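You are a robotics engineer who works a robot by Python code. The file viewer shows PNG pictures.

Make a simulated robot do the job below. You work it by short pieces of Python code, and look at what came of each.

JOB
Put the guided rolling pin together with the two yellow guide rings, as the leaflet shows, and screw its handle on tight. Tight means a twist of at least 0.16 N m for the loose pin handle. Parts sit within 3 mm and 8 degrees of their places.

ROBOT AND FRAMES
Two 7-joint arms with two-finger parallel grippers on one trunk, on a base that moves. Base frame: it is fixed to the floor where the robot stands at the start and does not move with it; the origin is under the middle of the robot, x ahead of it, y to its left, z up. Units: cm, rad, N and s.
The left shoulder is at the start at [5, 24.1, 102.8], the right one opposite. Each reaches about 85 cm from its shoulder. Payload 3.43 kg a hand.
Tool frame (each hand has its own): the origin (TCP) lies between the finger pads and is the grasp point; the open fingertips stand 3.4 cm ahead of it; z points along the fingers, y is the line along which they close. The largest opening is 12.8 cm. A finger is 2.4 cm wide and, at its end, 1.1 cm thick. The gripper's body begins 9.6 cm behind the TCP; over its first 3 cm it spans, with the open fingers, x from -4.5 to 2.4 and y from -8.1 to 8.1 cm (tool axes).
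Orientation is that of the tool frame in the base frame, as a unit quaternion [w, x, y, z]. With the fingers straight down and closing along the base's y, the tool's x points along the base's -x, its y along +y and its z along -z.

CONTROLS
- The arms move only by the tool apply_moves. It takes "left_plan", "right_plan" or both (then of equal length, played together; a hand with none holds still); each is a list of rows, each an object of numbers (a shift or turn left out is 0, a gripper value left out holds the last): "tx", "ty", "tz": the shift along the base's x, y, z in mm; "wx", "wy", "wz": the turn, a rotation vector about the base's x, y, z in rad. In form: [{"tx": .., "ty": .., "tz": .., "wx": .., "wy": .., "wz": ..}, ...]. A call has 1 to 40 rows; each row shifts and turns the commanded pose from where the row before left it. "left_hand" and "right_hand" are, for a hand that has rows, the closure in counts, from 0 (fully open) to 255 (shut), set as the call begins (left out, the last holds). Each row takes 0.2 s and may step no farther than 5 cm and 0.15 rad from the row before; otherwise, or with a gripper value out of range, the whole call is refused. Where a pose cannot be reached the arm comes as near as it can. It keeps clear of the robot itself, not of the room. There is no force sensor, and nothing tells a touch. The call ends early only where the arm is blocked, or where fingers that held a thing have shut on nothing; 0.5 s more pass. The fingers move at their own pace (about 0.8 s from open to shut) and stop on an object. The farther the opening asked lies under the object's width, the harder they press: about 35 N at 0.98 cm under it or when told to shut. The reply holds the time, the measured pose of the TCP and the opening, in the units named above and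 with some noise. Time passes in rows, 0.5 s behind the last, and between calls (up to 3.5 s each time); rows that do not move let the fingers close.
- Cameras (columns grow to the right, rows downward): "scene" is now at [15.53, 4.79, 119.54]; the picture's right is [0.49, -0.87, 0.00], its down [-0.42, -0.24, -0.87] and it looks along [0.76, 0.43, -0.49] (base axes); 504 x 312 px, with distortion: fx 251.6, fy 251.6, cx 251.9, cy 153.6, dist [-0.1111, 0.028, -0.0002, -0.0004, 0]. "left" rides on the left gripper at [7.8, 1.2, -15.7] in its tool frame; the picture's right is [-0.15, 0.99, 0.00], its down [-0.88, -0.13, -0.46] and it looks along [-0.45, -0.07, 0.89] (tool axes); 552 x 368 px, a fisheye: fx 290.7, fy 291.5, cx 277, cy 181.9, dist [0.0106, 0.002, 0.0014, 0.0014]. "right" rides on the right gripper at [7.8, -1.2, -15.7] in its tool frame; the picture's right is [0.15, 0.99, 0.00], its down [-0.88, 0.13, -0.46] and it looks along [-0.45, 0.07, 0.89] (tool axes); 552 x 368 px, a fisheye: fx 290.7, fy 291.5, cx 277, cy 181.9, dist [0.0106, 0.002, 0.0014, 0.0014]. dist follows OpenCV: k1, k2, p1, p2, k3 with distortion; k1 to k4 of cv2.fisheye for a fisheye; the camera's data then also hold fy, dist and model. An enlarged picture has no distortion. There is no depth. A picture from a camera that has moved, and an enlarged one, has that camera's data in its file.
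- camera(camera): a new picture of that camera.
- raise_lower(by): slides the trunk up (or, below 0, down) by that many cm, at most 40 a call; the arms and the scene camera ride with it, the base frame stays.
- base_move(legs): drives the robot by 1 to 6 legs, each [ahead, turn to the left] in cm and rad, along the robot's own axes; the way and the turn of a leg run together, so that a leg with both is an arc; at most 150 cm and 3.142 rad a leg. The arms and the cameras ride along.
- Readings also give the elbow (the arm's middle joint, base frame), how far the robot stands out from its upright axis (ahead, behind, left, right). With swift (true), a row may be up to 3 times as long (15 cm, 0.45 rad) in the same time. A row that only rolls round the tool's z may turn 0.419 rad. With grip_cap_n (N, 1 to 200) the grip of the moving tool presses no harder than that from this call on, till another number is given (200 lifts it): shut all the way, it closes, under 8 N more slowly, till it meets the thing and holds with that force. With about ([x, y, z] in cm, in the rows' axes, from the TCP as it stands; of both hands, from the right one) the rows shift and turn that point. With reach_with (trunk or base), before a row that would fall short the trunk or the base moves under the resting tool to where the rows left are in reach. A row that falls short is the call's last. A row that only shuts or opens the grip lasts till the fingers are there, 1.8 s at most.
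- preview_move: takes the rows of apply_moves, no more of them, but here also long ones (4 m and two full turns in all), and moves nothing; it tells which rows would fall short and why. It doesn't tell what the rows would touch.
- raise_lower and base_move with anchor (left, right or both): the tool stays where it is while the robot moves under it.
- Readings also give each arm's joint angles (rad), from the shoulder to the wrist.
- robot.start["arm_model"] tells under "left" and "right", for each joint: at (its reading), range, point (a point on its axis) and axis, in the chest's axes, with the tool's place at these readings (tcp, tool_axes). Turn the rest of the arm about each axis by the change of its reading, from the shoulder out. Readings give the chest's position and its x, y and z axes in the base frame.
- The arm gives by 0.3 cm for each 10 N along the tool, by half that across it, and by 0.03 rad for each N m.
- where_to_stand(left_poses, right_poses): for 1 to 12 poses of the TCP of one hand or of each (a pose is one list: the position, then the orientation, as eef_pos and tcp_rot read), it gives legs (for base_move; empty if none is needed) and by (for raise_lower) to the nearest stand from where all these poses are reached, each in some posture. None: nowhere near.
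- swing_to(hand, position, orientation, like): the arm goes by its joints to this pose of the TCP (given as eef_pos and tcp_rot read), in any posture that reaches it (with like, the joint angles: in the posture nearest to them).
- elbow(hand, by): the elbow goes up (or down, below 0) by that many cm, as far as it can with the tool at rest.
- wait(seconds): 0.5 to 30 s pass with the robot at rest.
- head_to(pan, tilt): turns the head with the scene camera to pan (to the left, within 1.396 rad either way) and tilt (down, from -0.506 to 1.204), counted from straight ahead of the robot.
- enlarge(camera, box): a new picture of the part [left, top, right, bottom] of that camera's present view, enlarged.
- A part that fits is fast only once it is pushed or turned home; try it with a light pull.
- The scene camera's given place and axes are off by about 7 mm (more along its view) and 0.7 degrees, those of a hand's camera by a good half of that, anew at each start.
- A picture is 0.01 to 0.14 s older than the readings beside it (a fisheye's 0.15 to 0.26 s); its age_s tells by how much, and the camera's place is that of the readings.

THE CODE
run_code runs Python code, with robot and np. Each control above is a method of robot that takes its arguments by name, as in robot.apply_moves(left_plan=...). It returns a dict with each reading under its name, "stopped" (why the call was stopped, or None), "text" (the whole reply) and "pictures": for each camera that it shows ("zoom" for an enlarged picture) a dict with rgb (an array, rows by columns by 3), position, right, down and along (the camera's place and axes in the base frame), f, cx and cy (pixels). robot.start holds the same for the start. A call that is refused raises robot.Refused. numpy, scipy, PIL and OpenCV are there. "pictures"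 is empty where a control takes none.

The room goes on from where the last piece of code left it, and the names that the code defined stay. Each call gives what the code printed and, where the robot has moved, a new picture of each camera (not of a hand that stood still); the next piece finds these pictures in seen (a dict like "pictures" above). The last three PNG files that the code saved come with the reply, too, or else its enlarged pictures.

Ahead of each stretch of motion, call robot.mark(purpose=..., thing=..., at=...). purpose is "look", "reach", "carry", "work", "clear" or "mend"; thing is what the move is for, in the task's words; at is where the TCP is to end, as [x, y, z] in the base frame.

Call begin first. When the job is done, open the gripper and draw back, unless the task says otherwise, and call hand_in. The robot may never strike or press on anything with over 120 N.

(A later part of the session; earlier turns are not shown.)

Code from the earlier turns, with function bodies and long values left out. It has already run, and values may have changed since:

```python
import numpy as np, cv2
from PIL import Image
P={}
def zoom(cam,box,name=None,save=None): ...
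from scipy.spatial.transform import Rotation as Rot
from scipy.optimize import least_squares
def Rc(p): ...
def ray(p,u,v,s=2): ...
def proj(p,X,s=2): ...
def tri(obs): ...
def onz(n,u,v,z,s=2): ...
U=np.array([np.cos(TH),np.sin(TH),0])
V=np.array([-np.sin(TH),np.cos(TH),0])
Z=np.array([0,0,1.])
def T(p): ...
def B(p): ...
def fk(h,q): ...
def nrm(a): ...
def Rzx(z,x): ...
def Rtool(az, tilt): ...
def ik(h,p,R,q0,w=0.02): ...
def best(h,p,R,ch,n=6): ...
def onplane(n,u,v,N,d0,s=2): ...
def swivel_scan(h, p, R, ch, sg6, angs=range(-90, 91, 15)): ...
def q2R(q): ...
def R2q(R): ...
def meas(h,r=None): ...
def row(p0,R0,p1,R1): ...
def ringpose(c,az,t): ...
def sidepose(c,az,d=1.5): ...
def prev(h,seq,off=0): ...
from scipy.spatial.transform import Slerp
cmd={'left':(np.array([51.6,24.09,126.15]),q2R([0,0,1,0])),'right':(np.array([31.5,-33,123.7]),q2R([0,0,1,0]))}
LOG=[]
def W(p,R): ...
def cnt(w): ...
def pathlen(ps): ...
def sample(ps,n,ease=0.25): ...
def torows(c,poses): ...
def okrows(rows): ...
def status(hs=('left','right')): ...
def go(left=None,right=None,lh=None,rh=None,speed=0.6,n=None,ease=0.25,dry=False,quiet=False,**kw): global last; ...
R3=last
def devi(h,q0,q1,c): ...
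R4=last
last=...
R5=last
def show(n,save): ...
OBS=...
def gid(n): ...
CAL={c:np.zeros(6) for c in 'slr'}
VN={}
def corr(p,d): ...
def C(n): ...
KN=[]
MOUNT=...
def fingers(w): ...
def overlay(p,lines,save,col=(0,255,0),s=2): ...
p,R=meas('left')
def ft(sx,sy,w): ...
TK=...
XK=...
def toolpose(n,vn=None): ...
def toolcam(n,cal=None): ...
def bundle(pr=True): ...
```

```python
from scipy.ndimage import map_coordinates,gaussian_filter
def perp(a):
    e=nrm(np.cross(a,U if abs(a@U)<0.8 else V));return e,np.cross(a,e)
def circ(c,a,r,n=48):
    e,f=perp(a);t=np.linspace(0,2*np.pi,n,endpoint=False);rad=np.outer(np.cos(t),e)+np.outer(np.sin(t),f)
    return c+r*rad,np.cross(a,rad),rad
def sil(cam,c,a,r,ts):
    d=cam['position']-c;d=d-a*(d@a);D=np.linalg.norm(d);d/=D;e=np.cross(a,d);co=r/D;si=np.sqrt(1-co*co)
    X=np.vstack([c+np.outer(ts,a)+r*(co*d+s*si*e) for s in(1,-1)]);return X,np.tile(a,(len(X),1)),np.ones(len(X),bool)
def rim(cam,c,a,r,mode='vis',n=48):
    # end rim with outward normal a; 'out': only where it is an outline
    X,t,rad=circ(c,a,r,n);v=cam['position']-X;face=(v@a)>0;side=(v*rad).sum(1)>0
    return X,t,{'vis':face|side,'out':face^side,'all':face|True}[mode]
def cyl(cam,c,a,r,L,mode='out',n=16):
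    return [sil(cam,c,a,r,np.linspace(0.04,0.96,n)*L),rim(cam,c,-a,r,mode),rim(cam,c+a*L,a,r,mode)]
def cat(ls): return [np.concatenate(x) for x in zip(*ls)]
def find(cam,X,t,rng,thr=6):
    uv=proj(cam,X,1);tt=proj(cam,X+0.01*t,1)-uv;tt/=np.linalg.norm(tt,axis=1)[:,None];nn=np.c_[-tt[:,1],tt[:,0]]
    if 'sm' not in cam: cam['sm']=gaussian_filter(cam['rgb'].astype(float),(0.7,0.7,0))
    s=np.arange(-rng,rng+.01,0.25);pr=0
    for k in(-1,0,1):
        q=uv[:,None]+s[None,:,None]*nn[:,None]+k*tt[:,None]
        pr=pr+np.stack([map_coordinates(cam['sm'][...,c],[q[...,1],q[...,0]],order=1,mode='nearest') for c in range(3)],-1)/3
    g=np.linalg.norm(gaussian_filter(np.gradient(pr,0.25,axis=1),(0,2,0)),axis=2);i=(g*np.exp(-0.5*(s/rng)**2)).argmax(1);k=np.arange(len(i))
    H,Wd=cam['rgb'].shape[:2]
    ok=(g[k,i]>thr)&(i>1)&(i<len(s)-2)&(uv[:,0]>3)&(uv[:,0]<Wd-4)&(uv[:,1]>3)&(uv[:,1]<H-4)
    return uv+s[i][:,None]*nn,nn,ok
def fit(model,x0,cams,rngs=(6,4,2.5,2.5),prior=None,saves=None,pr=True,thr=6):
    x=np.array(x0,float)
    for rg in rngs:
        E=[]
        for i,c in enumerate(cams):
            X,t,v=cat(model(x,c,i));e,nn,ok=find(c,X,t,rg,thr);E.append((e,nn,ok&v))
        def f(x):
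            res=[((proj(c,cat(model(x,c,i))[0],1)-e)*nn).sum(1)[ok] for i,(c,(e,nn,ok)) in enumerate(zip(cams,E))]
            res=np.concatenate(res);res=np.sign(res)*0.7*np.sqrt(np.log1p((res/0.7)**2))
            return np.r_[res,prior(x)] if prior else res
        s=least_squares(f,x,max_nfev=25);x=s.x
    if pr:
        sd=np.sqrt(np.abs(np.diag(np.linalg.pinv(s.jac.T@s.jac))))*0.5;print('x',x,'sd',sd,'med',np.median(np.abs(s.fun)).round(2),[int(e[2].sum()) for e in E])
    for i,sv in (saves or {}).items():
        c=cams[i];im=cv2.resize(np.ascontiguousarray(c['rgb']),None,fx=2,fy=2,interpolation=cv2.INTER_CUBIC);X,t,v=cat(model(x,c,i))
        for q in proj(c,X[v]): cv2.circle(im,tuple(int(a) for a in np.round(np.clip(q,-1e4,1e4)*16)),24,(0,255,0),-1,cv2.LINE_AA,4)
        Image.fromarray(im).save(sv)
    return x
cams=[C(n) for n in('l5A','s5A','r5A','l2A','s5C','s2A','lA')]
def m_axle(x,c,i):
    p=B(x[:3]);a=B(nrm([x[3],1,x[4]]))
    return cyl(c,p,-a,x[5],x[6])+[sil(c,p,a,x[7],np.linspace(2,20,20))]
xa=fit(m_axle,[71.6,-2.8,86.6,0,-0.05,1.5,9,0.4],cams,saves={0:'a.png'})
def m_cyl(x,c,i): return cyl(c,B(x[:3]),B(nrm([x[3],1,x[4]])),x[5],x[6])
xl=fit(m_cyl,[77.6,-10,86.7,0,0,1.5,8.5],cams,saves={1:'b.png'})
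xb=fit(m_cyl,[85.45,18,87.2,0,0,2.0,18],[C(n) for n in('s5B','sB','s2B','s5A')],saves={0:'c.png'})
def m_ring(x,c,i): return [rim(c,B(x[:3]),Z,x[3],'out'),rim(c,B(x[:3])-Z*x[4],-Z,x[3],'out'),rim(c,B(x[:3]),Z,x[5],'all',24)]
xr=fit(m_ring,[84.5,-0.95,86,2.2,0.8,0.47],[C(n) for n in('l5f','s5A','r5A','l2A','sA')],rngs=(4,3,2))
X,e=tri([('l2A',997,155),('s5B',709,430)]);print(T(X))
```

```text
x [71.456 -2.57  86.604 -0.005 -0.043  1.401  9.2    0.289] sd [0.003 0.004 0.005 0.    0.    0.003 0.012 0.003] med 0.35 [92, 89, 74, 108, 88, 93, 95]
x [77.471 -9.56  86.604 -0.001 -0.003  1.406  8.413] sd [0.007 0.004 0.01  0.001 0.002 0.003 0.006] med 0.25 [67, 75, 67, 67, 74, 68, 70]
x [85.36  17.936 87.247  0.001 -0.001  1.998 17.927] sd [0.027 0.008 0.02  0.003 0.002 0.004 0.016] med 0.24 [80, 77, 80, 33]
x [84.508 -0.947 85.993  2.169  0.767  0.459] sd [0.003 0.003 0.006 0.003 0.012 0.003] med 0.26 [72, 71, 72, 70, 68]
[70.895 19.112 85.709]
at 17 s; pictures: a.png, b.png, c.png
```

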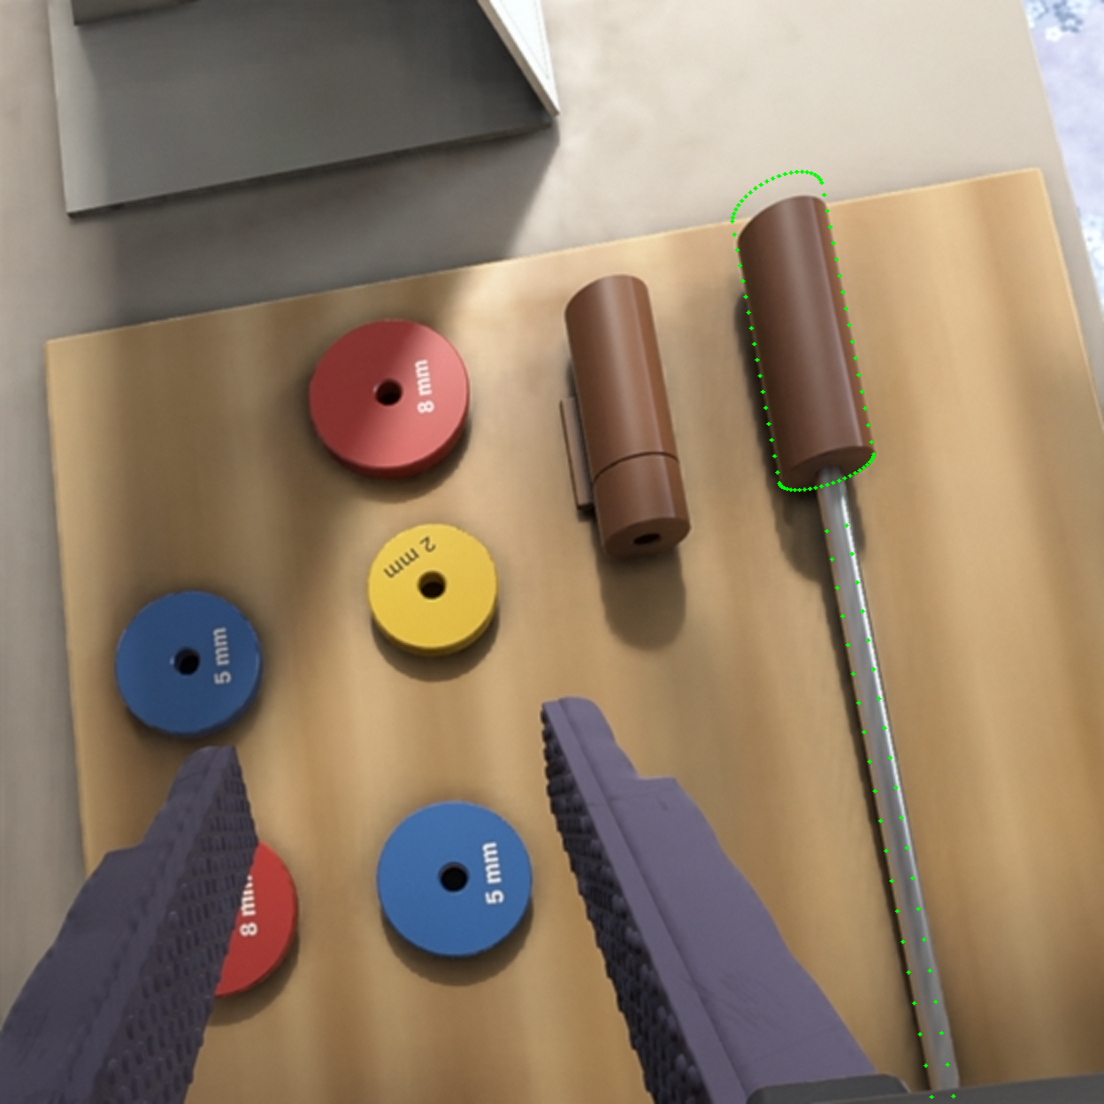

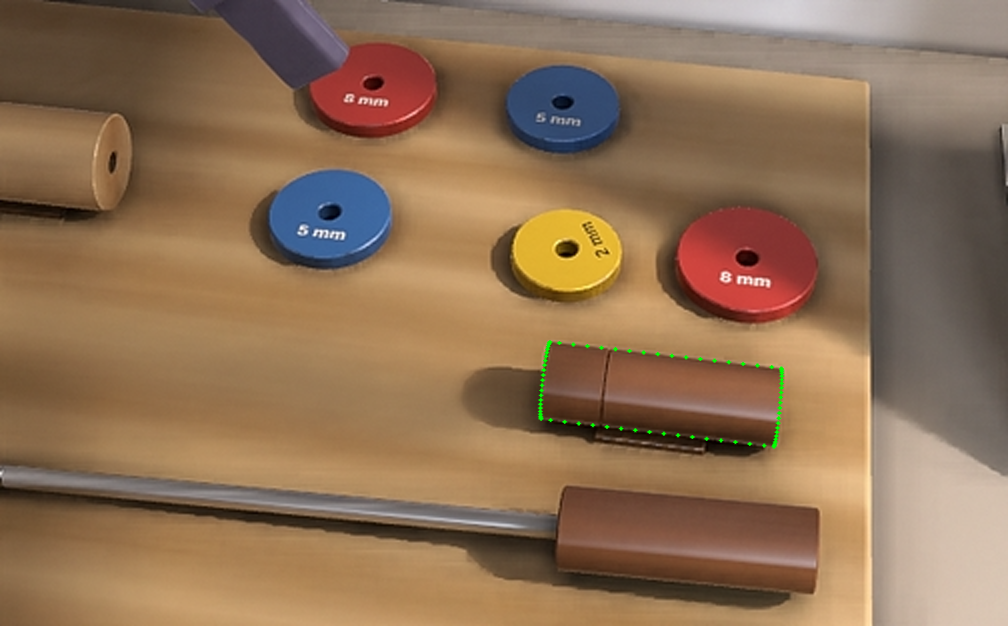

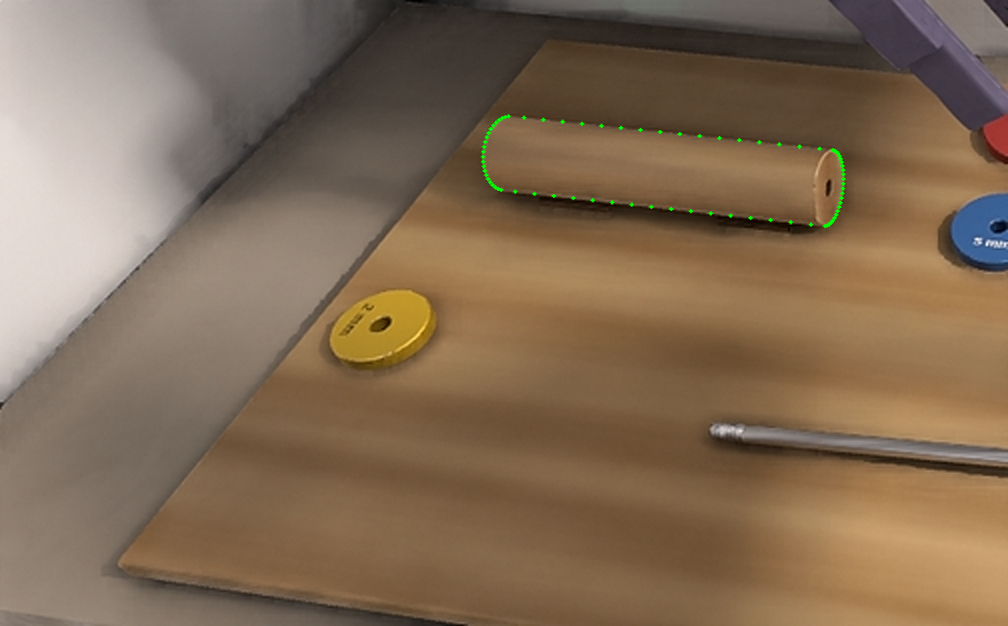

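```python
ZB=85.2
root=np.array([71.46,-2.57,86.6]);adir=nrm([-0.025,1,-0.046])
Rg=Rzx(np.cross(adir,np.cross(adir,Z)),adir);print(Rg)
pg=root-3.6*adir-2.1*Rg[:,2];print(pg)
robot.mark(purpose='reach',thing='the pin axle with its fixed handle',at=list(B(pg)))
go(right=[W(pg+[0,0,6],Rg),W(pg,Rg)],rh=cnt(4.9),speed=0.5,ease=0.35)
```

```text
[[-0.025  1.     0.001]
 [ 0.999  0.025 -0.046]
 [-0.046  0.    -0.999]]
[71.547 -6.069 88.863]
t 19.3 stopped None chest [ 26.561  -7.491 118.9  ]
right tcp [71.603 -5.851 88.83 ] err [ 0.055  0.218 -0.033] [-0.002  0.002  0.001] grip 4.98 
   q [1.632, 0.087, -1.855, 1.433, -1.478, 1.349, -0.271] elbow [ 62.886 -32.59  120.28 ]
right joints allow a turn about the tool's z of [3.316, -2.618]
at 19 s; pictures: scene, right
```

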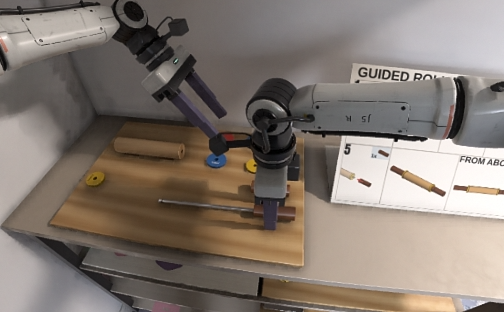

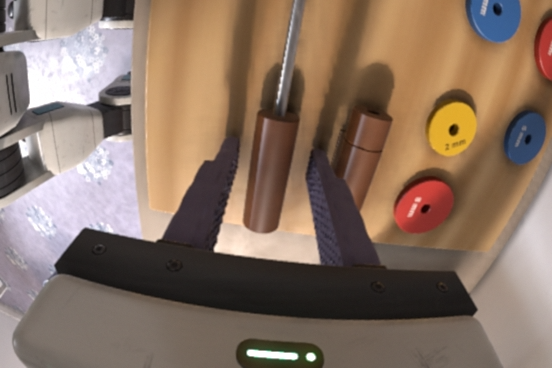

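```python
zoom('right',[200,60,400,250],'r6A');zoom('right',[380,0,552,240],'r6B')
def grip(h,c,n=1,**kw):
    global last
    last=robot.apply_moves(**{h+'_plan':[{'tx':0}]*n,h+'_hand':c},**kw);LOG.append(last);status([h])
robot.mark(purpose='reach',thing='the pin axle with its fixed handle',at=list(B(pg)))
grip('right',255)
zoom('right',[200,0,360,250],'r7A','a.png')
```

```text
t 20.3 stopped None chest [ 26.561  -7.491 118.89 ]
right tcp [71.619 -5.866 88.83 ] err [ 0.071  0.202 -0.033] [-0.002  0.002  0.001] grip 2.66 
   q [1.634, 0.087, -1.855, 1.433, -1.48, 1.349, -0.271] elbow [ 62.776 -32.505 120.44 ]
right joints allow a turn about the tool's z of [3.316, -2.618]
at 20 s; pictures: scene, right, a.png
```

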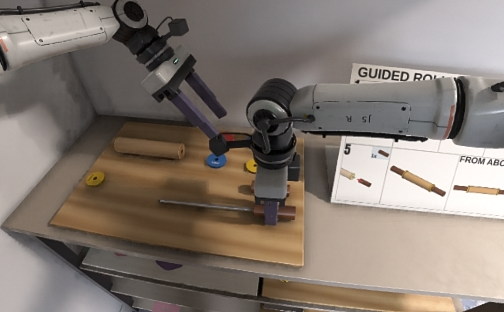

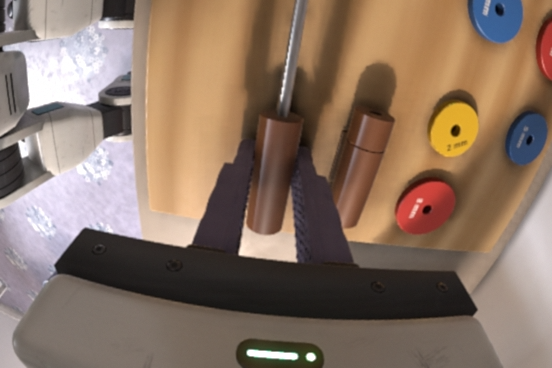

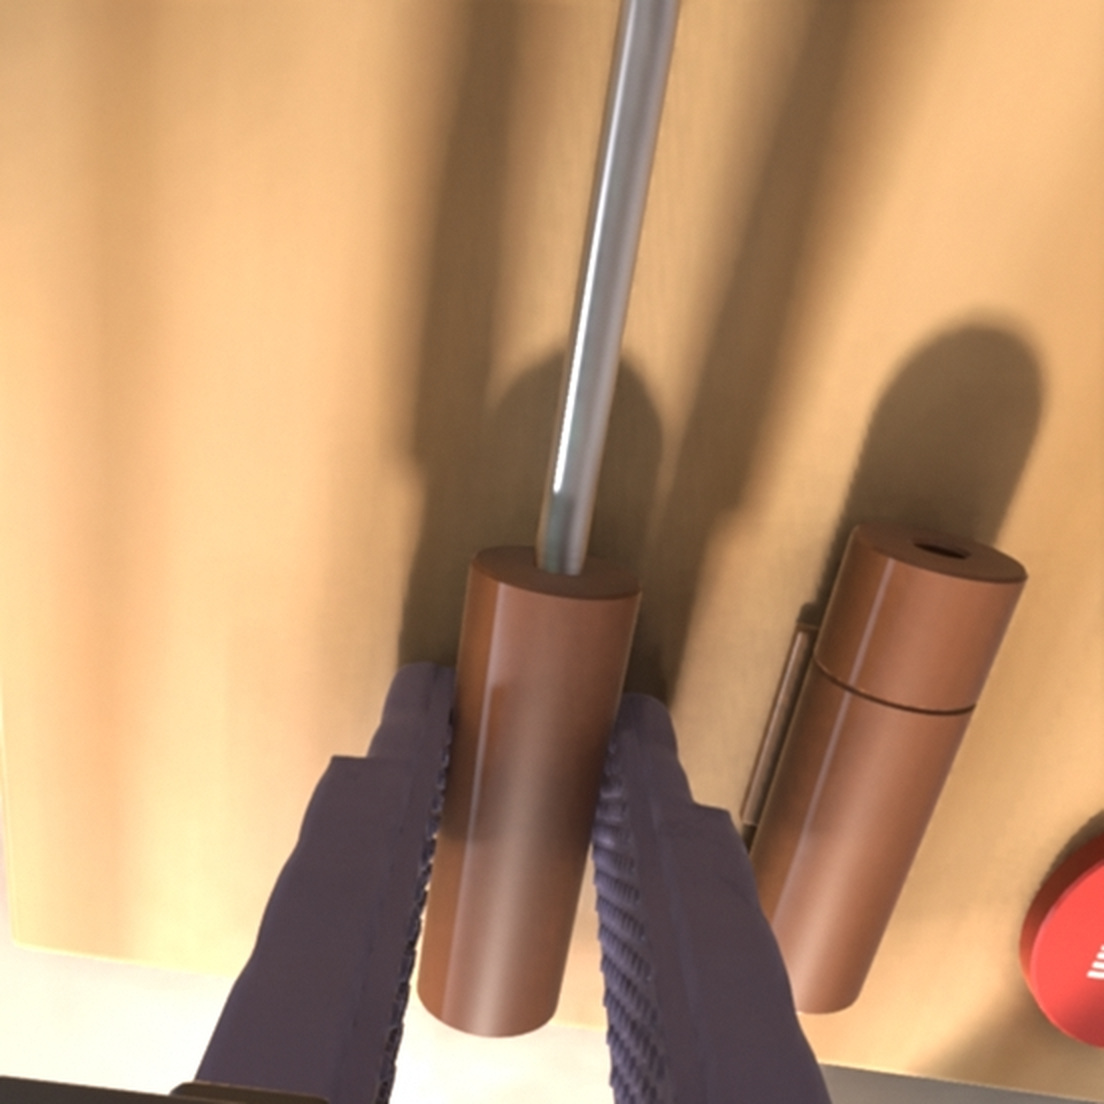

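```python
def tric(obs):
    A=np.zeros((3,3));b=np.zeros(3);rs=[]
    for o in obs:
        c,d=ray(C(o[0]) if isinstance(o[0],str) else o[0],*o[1:]); M=np.eye(3)-np.outer(d,d);A+=M;b+=M@c;rs.append((c,M))
    X=np.linalg.solve(A,b); return X,np.array([np.linalg.norm(M@(X-c)) for c,M in rs])
def onplane(n,u,v,N,d0,s=2):
    c,d=ray(C(n) if isinstance(n,str) else n,u,v,s); return c+d*(d0-c@N)/(d@N)
print('bracket',T(tric([('s2sh',320,491),('s1',281.5,14,1)])[0]),'table back',T(onplane('r5A',700,718,Z,84.0)),'left edge',T(onplane('s5B',200,200,Z,84.0)),'front',T(onplane('l5A',1050,105,Z,84.0)))
for uw in (100,101):
    c=onplane('s2sh',553,267,U,uw); print('shelf',T(c),T(onplane('s2sh',855,248,V,c@V)),T(onplane('s2sh',861,205,V,c@V)))
print('leaf',T(tric([('s5gr',412,52),('leaf',124,58)])[0]),T(tric([('l5A',558,113),('r5A',40,797)])[0]))
site=np.array([63,-11.5,93.])
Rs=Rtool(48,90);ps=site-2.1*Rs[:,2]
sl=Slerp([0,1],Rot.from_matrix([Rg,Rs]))
pathR=[W(pg+[-0.5,0,4],sl(0.06).as_matrix()),W(np.array([65.5,-10.5,95]),sl(0.5).as_matrix()),W(ps,Rs)]
po=go(right=pathR,dry=True)
for p,R in po[::2]: print(T(p+R@[25,0,2.1]),T(p+R@[-5.1,0,3.5]),T(p+R@[0,0,-23.6]),T(p+R@[-4.5,7.5,-12]))
```

```text
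bracket [101.935 -41.545 126.832] table back [102.221   2.049  84.   ] left edge [82.321 53.606 84.   ] front [ 60.01 -16.2   84.  ]
shelf [100.    -53.3   137.808] [ 76.901 -53.3   137.972] [ 76.987 -53.3   139.484]
shelf [101.    -53.883 137.836] [ 77.621 -53.883 138.002] [ 77.708 -53.883 139.532]
leaf [ 91.54  -18.654 110.688] [ 77.432 -19.177  84.38 ]
20 every row is in reach
Traceback (most recent call last):
  File "code30", line 18, in <module>
    for p,R in po[::2]: print(T(p+R@[25,0,2.1]),T(p+R@[-5.1,0,3.5]),T(p+R@[0,0,-23.6]),T(p+R@[-4.5,7.5,-12]))
               ~~^^^^^
KeyError: slice(None, None, 2)
at 20 s; pictures: scene
```

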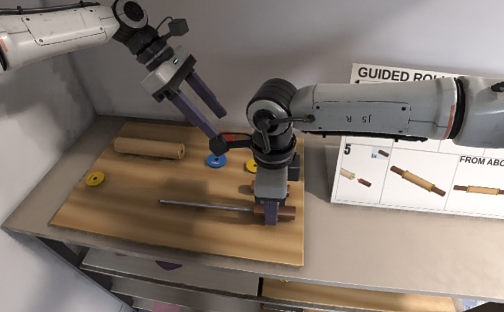

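```python
site=np.array([64.5,-12,93.])
ps=site-2.1*Rs[:,2]
pathR=[W(pg+[-0.5,0,4],sl(0.06).as_matrix()),W(np.array([66.5,-10.5,94.5]),sl(0.5).as_matrix()),W(ps,Rs)]
po=go(right=pathR,dry=True)['right']
chk=np.array([np.r_[T(p+R@[25,0,2.1]),T(p+R@[-5.1,0,3.5]),T(p+R@[0,0,-23.6]),T(p+R@[-4.5,7.5,-12])] for p,R in po]);print(np.round(chk[::2],1))
assert chk[:,0].max()<76 and chk[:,5].min()>85.3 and chk[:,2].min()>85.5
robot.mark(purpose='carry',thing='the pin axle with its fixed handle',at=list(B(ps)))
go(right=pathR,speed=0.55)
```

```text
20 every row is in reach
[[ 71.   18.8  86.3  71.6 -11.3  86.   71.4  -5.2 112.9  79.  -10.  101.5]
 [ 71.3  19.   91.5  71.2 -11.   89.   70.4  -6.9 116.3  78.2 -11.  104.8]
 [ 71.8  18.3  96.6  70.2 -10.8  89.2  67.8 -11.1 116.6  76.1 -13.8 105. ]
 [ 71.8  15.5 102.4  68.7 -11.3  89.   64.1 -17.  115.6  73.1 -18.  104.3]
 [ 71.3  11.2 107.6  67.5 -12.   88.7  60.2 -22.5 113.1  70.1 -22.  102.5]
 [ 70.4   6.5 112.   66.6 -11.9  88.4  56.6 -26.5 109.6  67.4 -24.7 100. ]
 [ 69.1   1.2 115.3  66.1 -11.7  88.2  53.3 -29.3 105.1  64.9 -26.5  96.9]
 [ 67.3  -4.6 117.4  65.7 -11.4  88.1  50.3 -30.9 100.   62.8 -27.5  93.3]
 [ 65.6  -9.3 118.   65.5 -11.1  88.   48.3 -31.3  95.6  61.3 -27.7  90.3]
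 [ 64.6 -11.7 118.   65.4 -11.   87.9  47.4 -31.1  93.3  60.7 -27.5  88.7]]
t 25.3 stopped None chest [ 26.653  -7.498 118.7  ]
right tcp [ 63.176 -13.395  92.83 ] err [ 0.081  0.166 -0.17 ] [ 0.001  0.002 -0.002] grip 2.66 
   q [-0.293, 0.773, -0.571, 2.238, -2.88, -0.051, 0.159] elbow [ 26.735 -52.367  96.32 ]
right joints allow a turn about the tool's z of [3.84, -3.142]
at 25 s; pictures: scene, right
```

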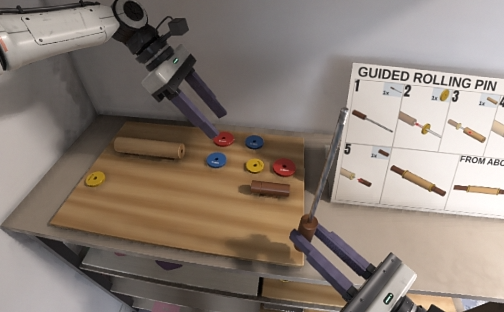

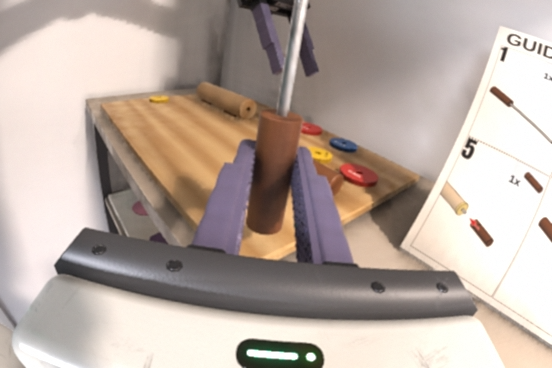

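```python
zoom('right',[200,0,360,250],'r8A');zoom('scene',[280,95,370,250],'s8A');zoom('scene',[320,95,370,145],'s8t','c.png')
yA=np.array([84.51,-0.95,86.0]);Rr=Rtool(-90,35)
pr1=np.array([yA[0],yA[1]+0.15,ZB+0.13])-Rr@[-1.2,0,3.4];print(pr1)
robot.mark(purpose='reach',thing='the first yellow guide ring',at=list(B(pr1)))
go(left=[W(pr1+[0,1.0,4],Rr),W(pr1+[0,0,1.3],Rr)],speed=0.45,ease=0.4)
zoom('left',[200,100,360,240],'l9A','a.png');zoom('left',[60,0,480,240],'l9B','b.png');zoom('scene',[205,125,305,200],'s9A','c.png')
```

```text
[84.51   0.167 88.803]
t 26.9 stopped None chest [ 26.643  -7.495 118.67 ]
left tcp [84.649  0.217 90.22 ] err [0.139 0.049 0.117] [ 0.003  0.004 -0.005] grip 6.36 
   q [1.578, 0.461, -1.92, 1.105, 2.337, -0.977, 1.916] elbow [ 60.528  28.766 118.26 ]
left joints allow a turn about the tool's z of [5.061, -1.222]
at 27 s; pictures: scene, right, left, a.png, b.png, c.png
```

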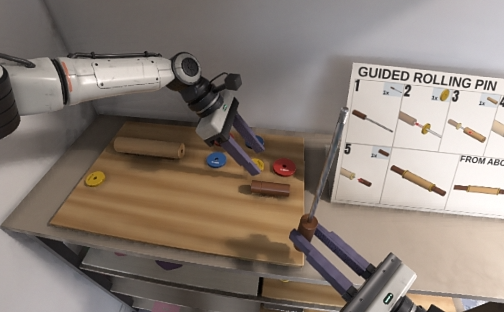

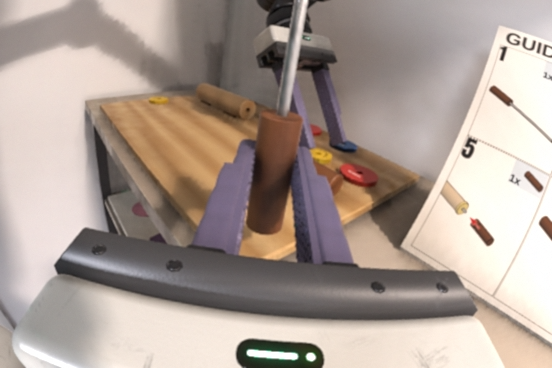

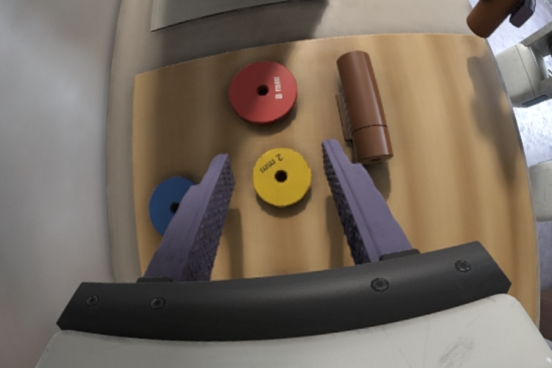

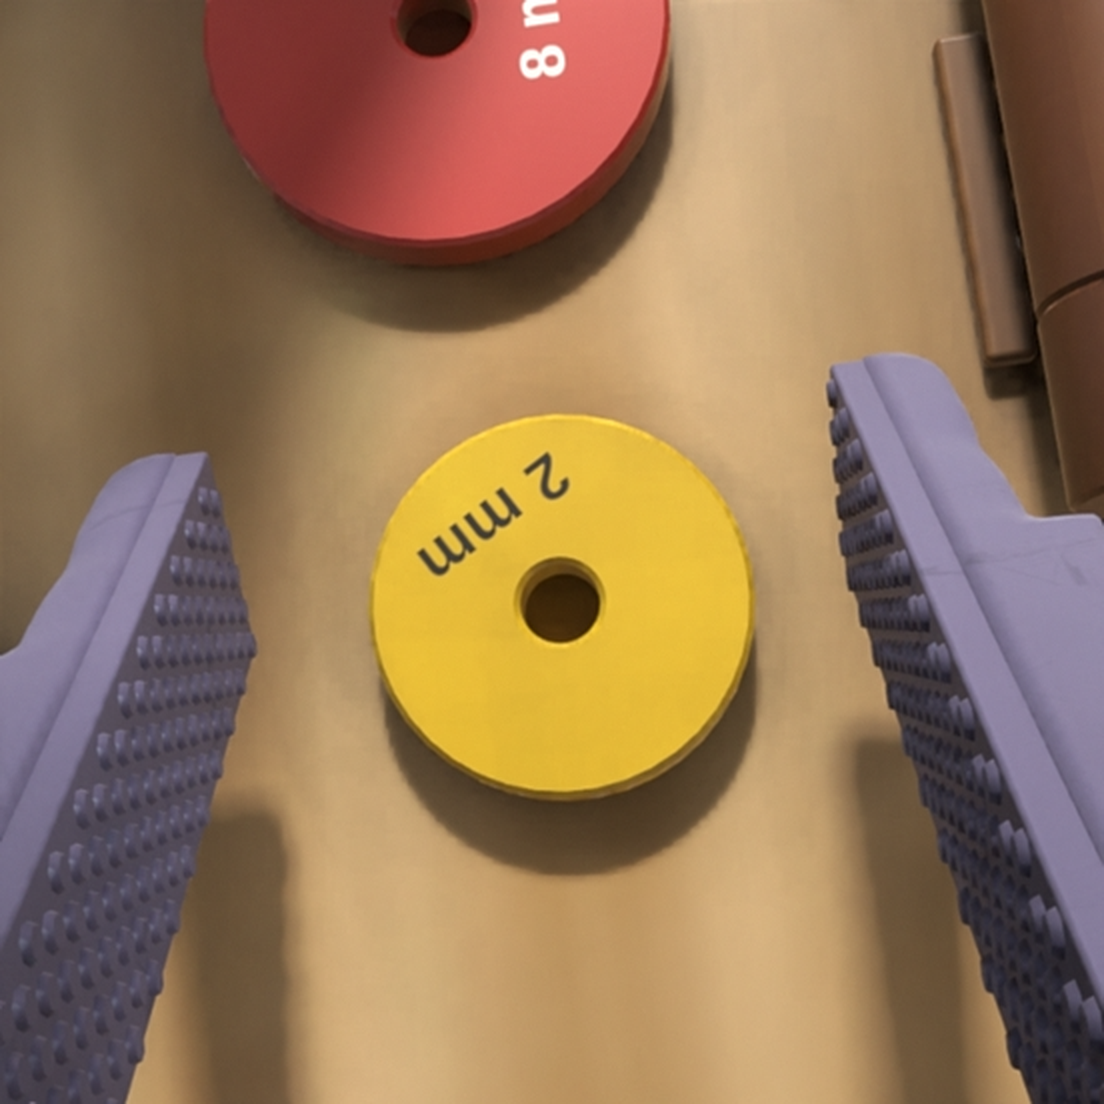

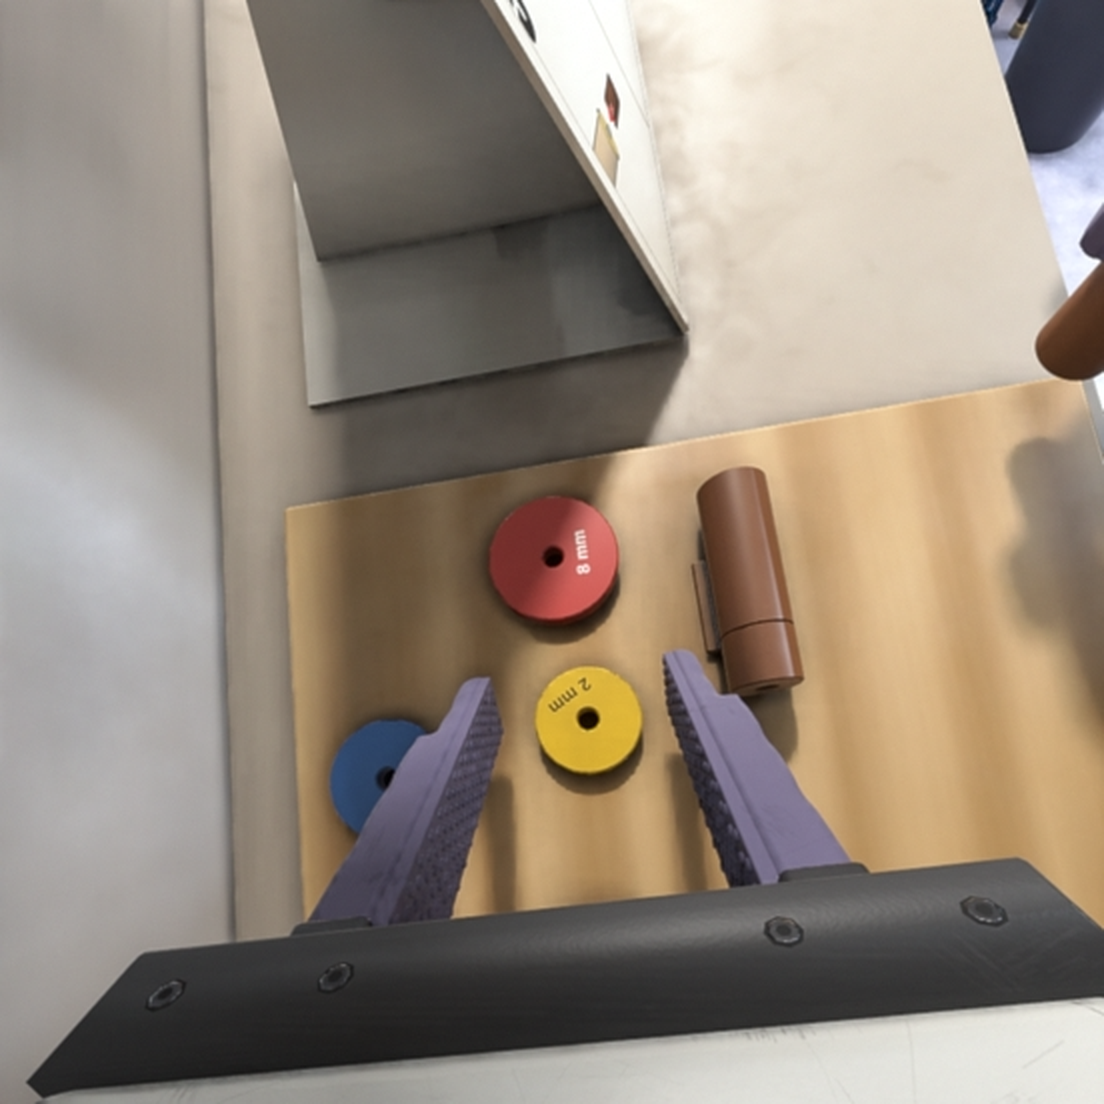

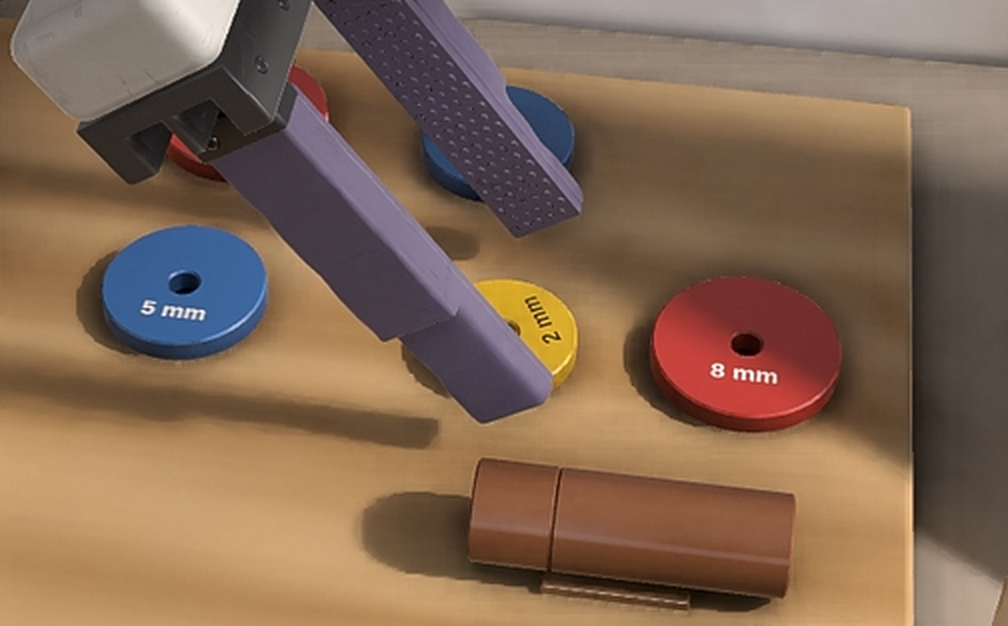

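```python
OBS['l9A']=dict(yA=(561,601));OBS['l9B']=dict(red=(553,556),BR=(285,508))
OBS['s9A']=dict(blue=(184,282),red=(746,343),BR=(911,107))
XK+=[('s9A','l9A',ft(-1,-1,6.36),(517,238),2),('s9A','l9A',ft(1,-1,6.36),(581,214),2)]
TK+=[('l9A',ft(1,1,6.36),(831,364),3),('l9A',ft(1,-1,6.36),(206,451),3),('l9A',ft(-1,-1,6.36),(256,650),3)]
F=bundle();print(VN['l9'],VN['s9'])
p,R=toolpose('l9A',VN['l9']);print('true tcp',T(p),'corner',T(p+R@[-1.2,0,3.4]),'cam-derived',T(toolpose('l9A')[0]))
zoom('right',[290,110,380,190],'r9A');overlay(C('r9A'),[L@R.T+p for L in fingers(6.36)]+[circ(F['yA'],Z,2.2)[0],circ(F['red'],Z,2.8)[0]],'a.png')
def m_ring2(x,c,i): return [rim(c,B(x[:3]),Z,2.19,'out'),rim(c,B(x[:3])-Z*0.76,-Z,2.19,'out')]
xr=fit(m_ring2,T(F['yA']),[C('l9A')],rngs=(5,3,2))
```

```text
s2A [ 0.7  0.2  0.  -0.  -1.  -0.5 -0.1 -0.   0.2  0.3  0.4 -0.6  2.1  2.8 -0.2 -0.5]
s5A [-0.   0.3  0.1  0.3  0.2 -0.1 -0.1 -0.2  0.5  0.4 -2.1  0.6  0.6 -0.2]
l3A [-0.5  0.4 -0.1 -0.6 -0.3 -2.3  4.4  1.1]
r4A [-0.5 -0.7  6.2  3.1]
T l5f [-2.8 -3.2] T l5f [ 2.  -0.6] T l5f [-2.7 -1.2] T r5f [ 0.2 -1.1] T r5f [0.3 0.7] T r5f [-0.1 -1.4] T r5f [-2.9  3.8] T lAll [-2.3 -2.2] T lAll [-1.9  5.4] T lAll [ 0.3 -0.8] T lAll [ 4.  -3.3] T l9A [-5.  -2.3] T l9A [2.1 0.1] T l9A [1.5 1.8] X s5gl [-2.3 -1. ] X s5gl [-0.9  1.3] X s5gr [-2.5 -0.4] X s5gr [ 3.7 -1.6] X s1g [1.5 1. ] X s1g [-0.7 -0.3] X s1g [-2.4 -0.4] X s9A [-3.7  0. ] X s9A [-1.9 -1.3] 
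cost 167.31043401554672 165
s [-0.124 -0.073  1.513  0.009  0.007 -0.001] sd [0.099 0.091 0.085 0.001 0.002 0.001]
l [ 0.049 -0.424  0.343 -0.001 -0.003  0.004] sd [0.042 0.043 0.044 0.002 0.002 0.002]
r [ 0.345 -0.066 -0.4   -0.001 -0.    -0.007] sd [0.057 0.068 0.057 0.003 0.002 0.002]
BL [97.498 40.838 85.08 ] [0.163 0.17  0.094]
BR [ 97.444 -13.01   85.117] [0.111 0.071 0.083]
FL [61.633 40.711 85.084] [0.096 0.157 0.096]
FR [ 61.655 -13.002  85.062] [0.069 0.059 0.077]
bh [85.442 17.949 87.249] [0.082 0.074 0.074]
blue [85.089  8.882 86.037] [0.062 0.056 0.062]
blue2 [93.075  0.392 86.04 ] [0.073 0.06  0.065]
red [85.103 -8.11  86.053] [0.065 0.054 0.062]
red2 [93.072  8.886 86.045] [0.077 0.065 0.065]
yA [84.504 -0.959 86.043] [0.06  0.052 0.061]
yB [74.357 36.692 86.05 ] [0.079 0.103 0.064]
[ 0.039  0.041  0.017 -0.001  0.001  0.001] [-0.003  0.002  0.009 -0.    -0.     0.   ]
true tcp [84.657  0.182 90.085] corner [84.639 -0.776 86.609] cam-derived [84.699  0.128 90.112]
x [84.562 -1.1   85.418] sd [0.003 0.004 0.02 ] med 0.27 [48]
at 27 s; pictures: a.png
```

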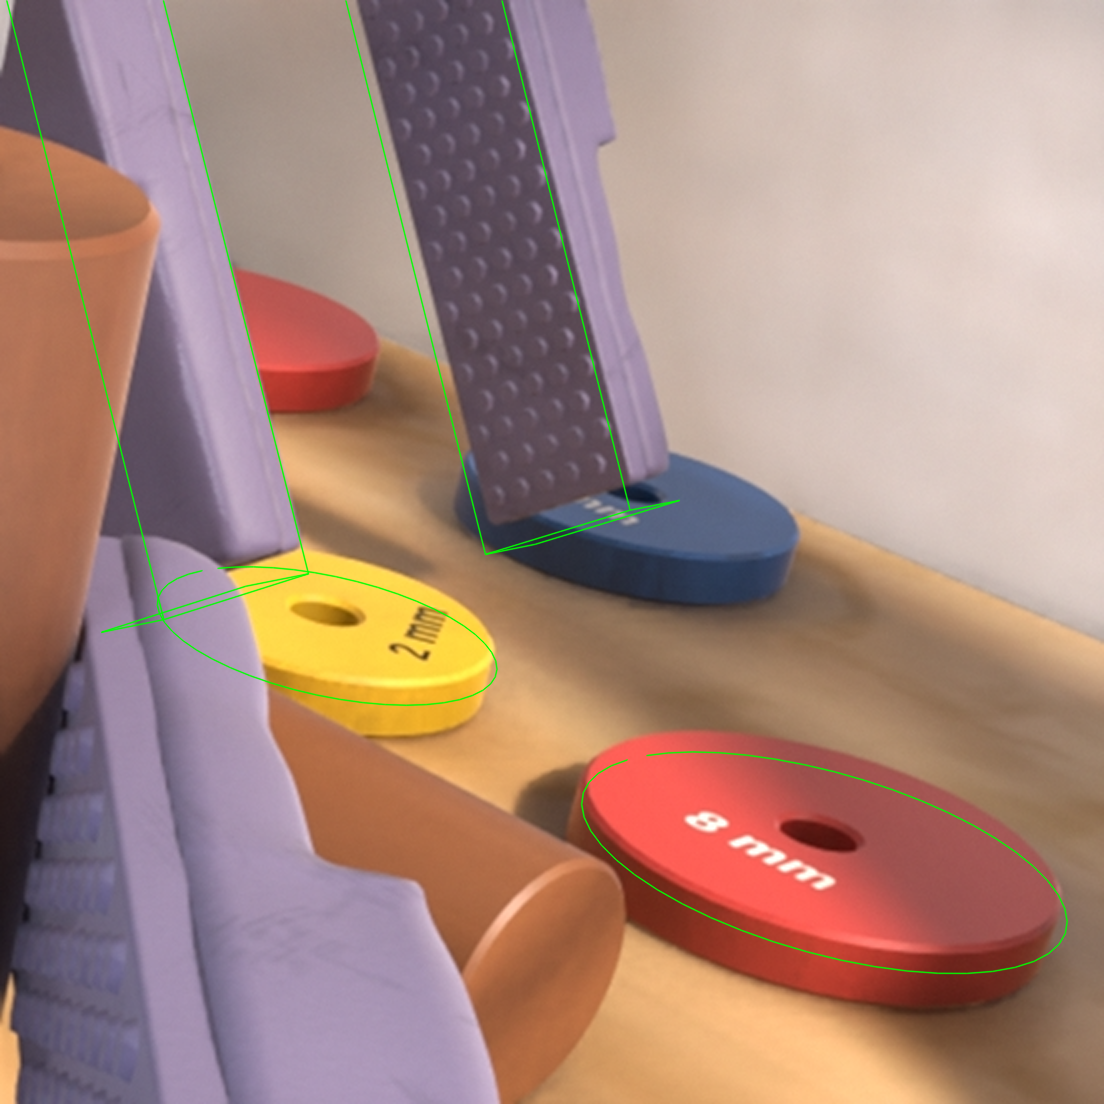

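```python
zoom('left',[200,100,360,240],'l9C');zoom('left',[215,50,335,215],'l9D')
for n in('l9A','l9B','l9C','l9D'):print(n,T(P[n]['position']),P[n]['f'],P[n]['age_s'])
for n in('l9A','l9C','l9D','l5f','l5A','r6B','s5A'):
    print(n,end=' ');fit(lambda x,c,i:[rim(c,B([x[0],x[1],85.97]),Z,x[2],'out'),rim(c,B([x[0],x[1],85.31]),-Z,x[2],'out')],[84.5,-0.96,2.17],[C(n)],rngs=(6,4,3,2),saves={0:'a.png'} if n=='l9C' else None)
for n in('l9D','l5A','r6B','s9A'):
    print(n,end=' ');fit(lambda x,c,i:[rim(c,B([x[0],x[1],85.97]),Z,x[2],'out'),rim(c,B([x[0],x[1],85.31]),-Z,x[2],'out')],[85.1,-8.11,2.78],[C(n)],rngs=(6,4,3,2))
```

```text
l9A [ 83.631   2.766 107.48 ] 952.6 0.232
l9B [ 83.631   2.766 107.48 ] 264.7 0.232
l9C [ 83.631   2.766 107.48 ] 952.6 0.232
l9D [ 83.631   2.766 107.48 ] 907.1 0.232
l9A x [84.535 -1.011  2.135] sd [0.003 0.003 0.002] med 0.25 [48]
l9C x [84.536 -1.011  2.135] sd [0.003 0.003 0.002] med 0.25 [48]
l9D x [84.535 -1.013  2.135] sd [0.003 0.003 0.002] med 0.25 [48]
l5f x [84.494 -1.09   2.08 ] sd [0.005 0.005 0.004] med 0.56 [47]
l5A x [84.51  -1.088  2.094] sd [0.008 0.008 0.006] med 0.25 [48]
r6B x [84.666 -0.805  2.19 ] sd [0.006 0.005 0.004] med 0.2 [47]
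s5A x [84.825 -0.964  1.984] sd [0.012 0.014 0.009] med 0.42 [45]
l9D x [85.098 -8.059  2.767] sd [0.003 0.003 0.002] med 0.02 [41]
l5A x [85.133 -8.309  2.633] sd [0.01  0.01  0.007] med 0.49 [47]
r6B x [85.261 -7.911  2.778] sd [0.007 0.008 0.005] med 0.22 [48]
s9A x [85.112 -8.1    2.797] sd [0.008 0.008 0.006] med 0.21 [46]
at 27 s; pictures: a.png
```

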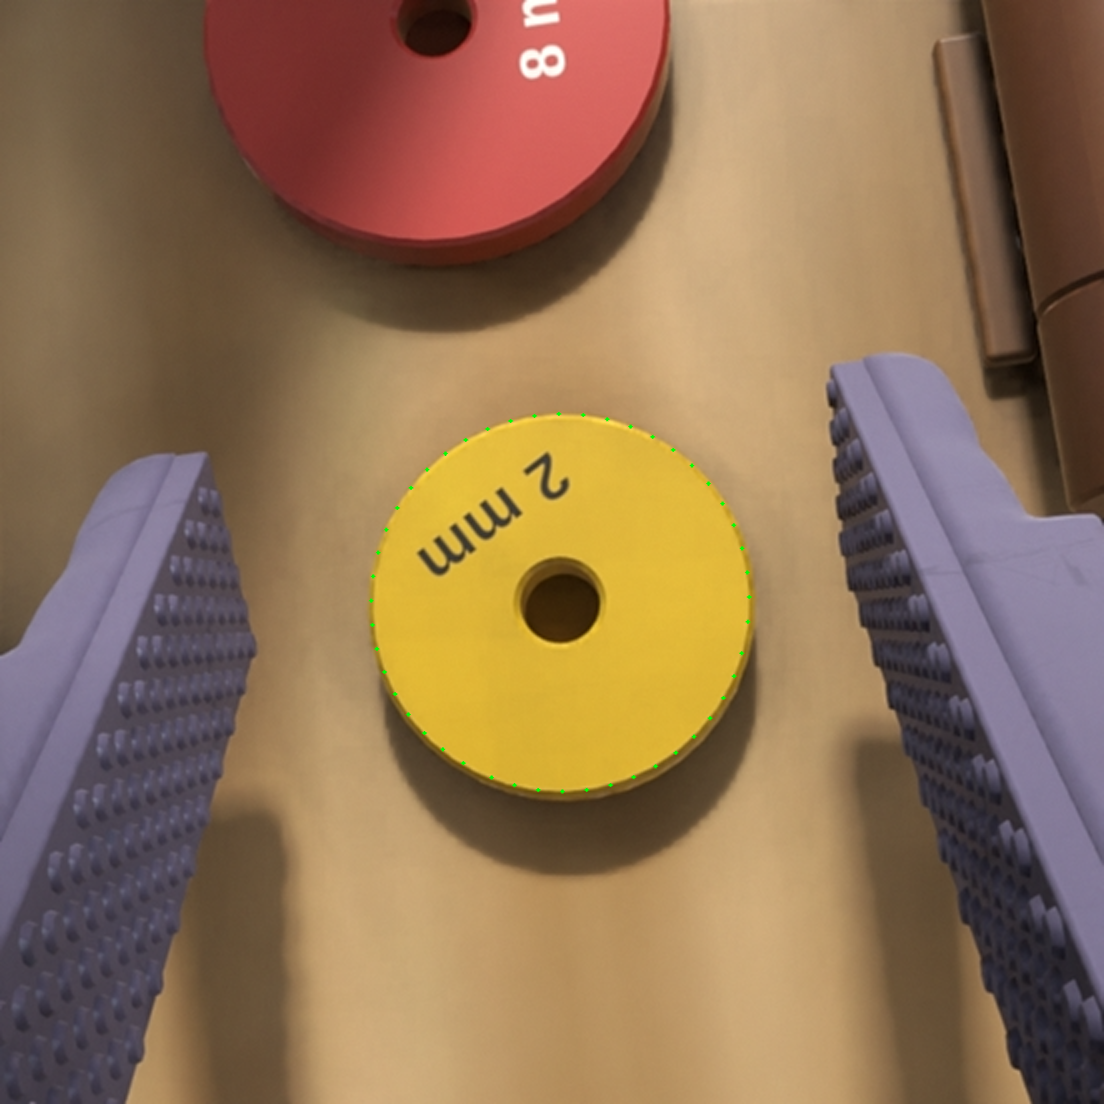

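```python
def rel(h,d,w=None):
    p,R=cmd[h]; return (p+B(d),R if w is None else Rot.from_rotvec(B(w)).as_matrix()@R)
go(left=[rel('left',[-0.13,0,-1.33])],n=3)
grip('left',255,grip_cap_n=22)
zoom('left',[200,110,360,250],'l10A','a.png');zoom('right',[290,110,380,190],'r10A','b.png');zoom('left',[60,0,480,240],'l10B')
```

```text
t 27.8 stopped None chest [ 26.633  -7.492 118.67 ]
left tcp [84.688  0.173 88.96 ] err [0.308 0.006 0.187] [ 0.003  0.001 -0.004] grip 6.36 
   q [1.552, 0.459, -1.918, 1.098, 2.328, -0.96, 1.904] elbow [ 60.435  28.836 117.59 ]
left joints allow a turn about the tool's z of [5.061, -1.222]
t 28.9 stopped None chest [ 26.611  -7.496 118.67 ]
left tcp [84.478  0.238 88.9  ] err [0.098 0.07  0.127] [-0.001 -0.    -0.001] grip 4.32 
   q [1.552, 0.463, -1.916, 1.103, 2.328, -0.956, 1.904] elbow [ 60.075  28.413 117.32 ]
left joints allow a turn about the tool's z of [5.061, -1.222]
at 29 s; pictures: scene, right, left, a.png, b.png
```

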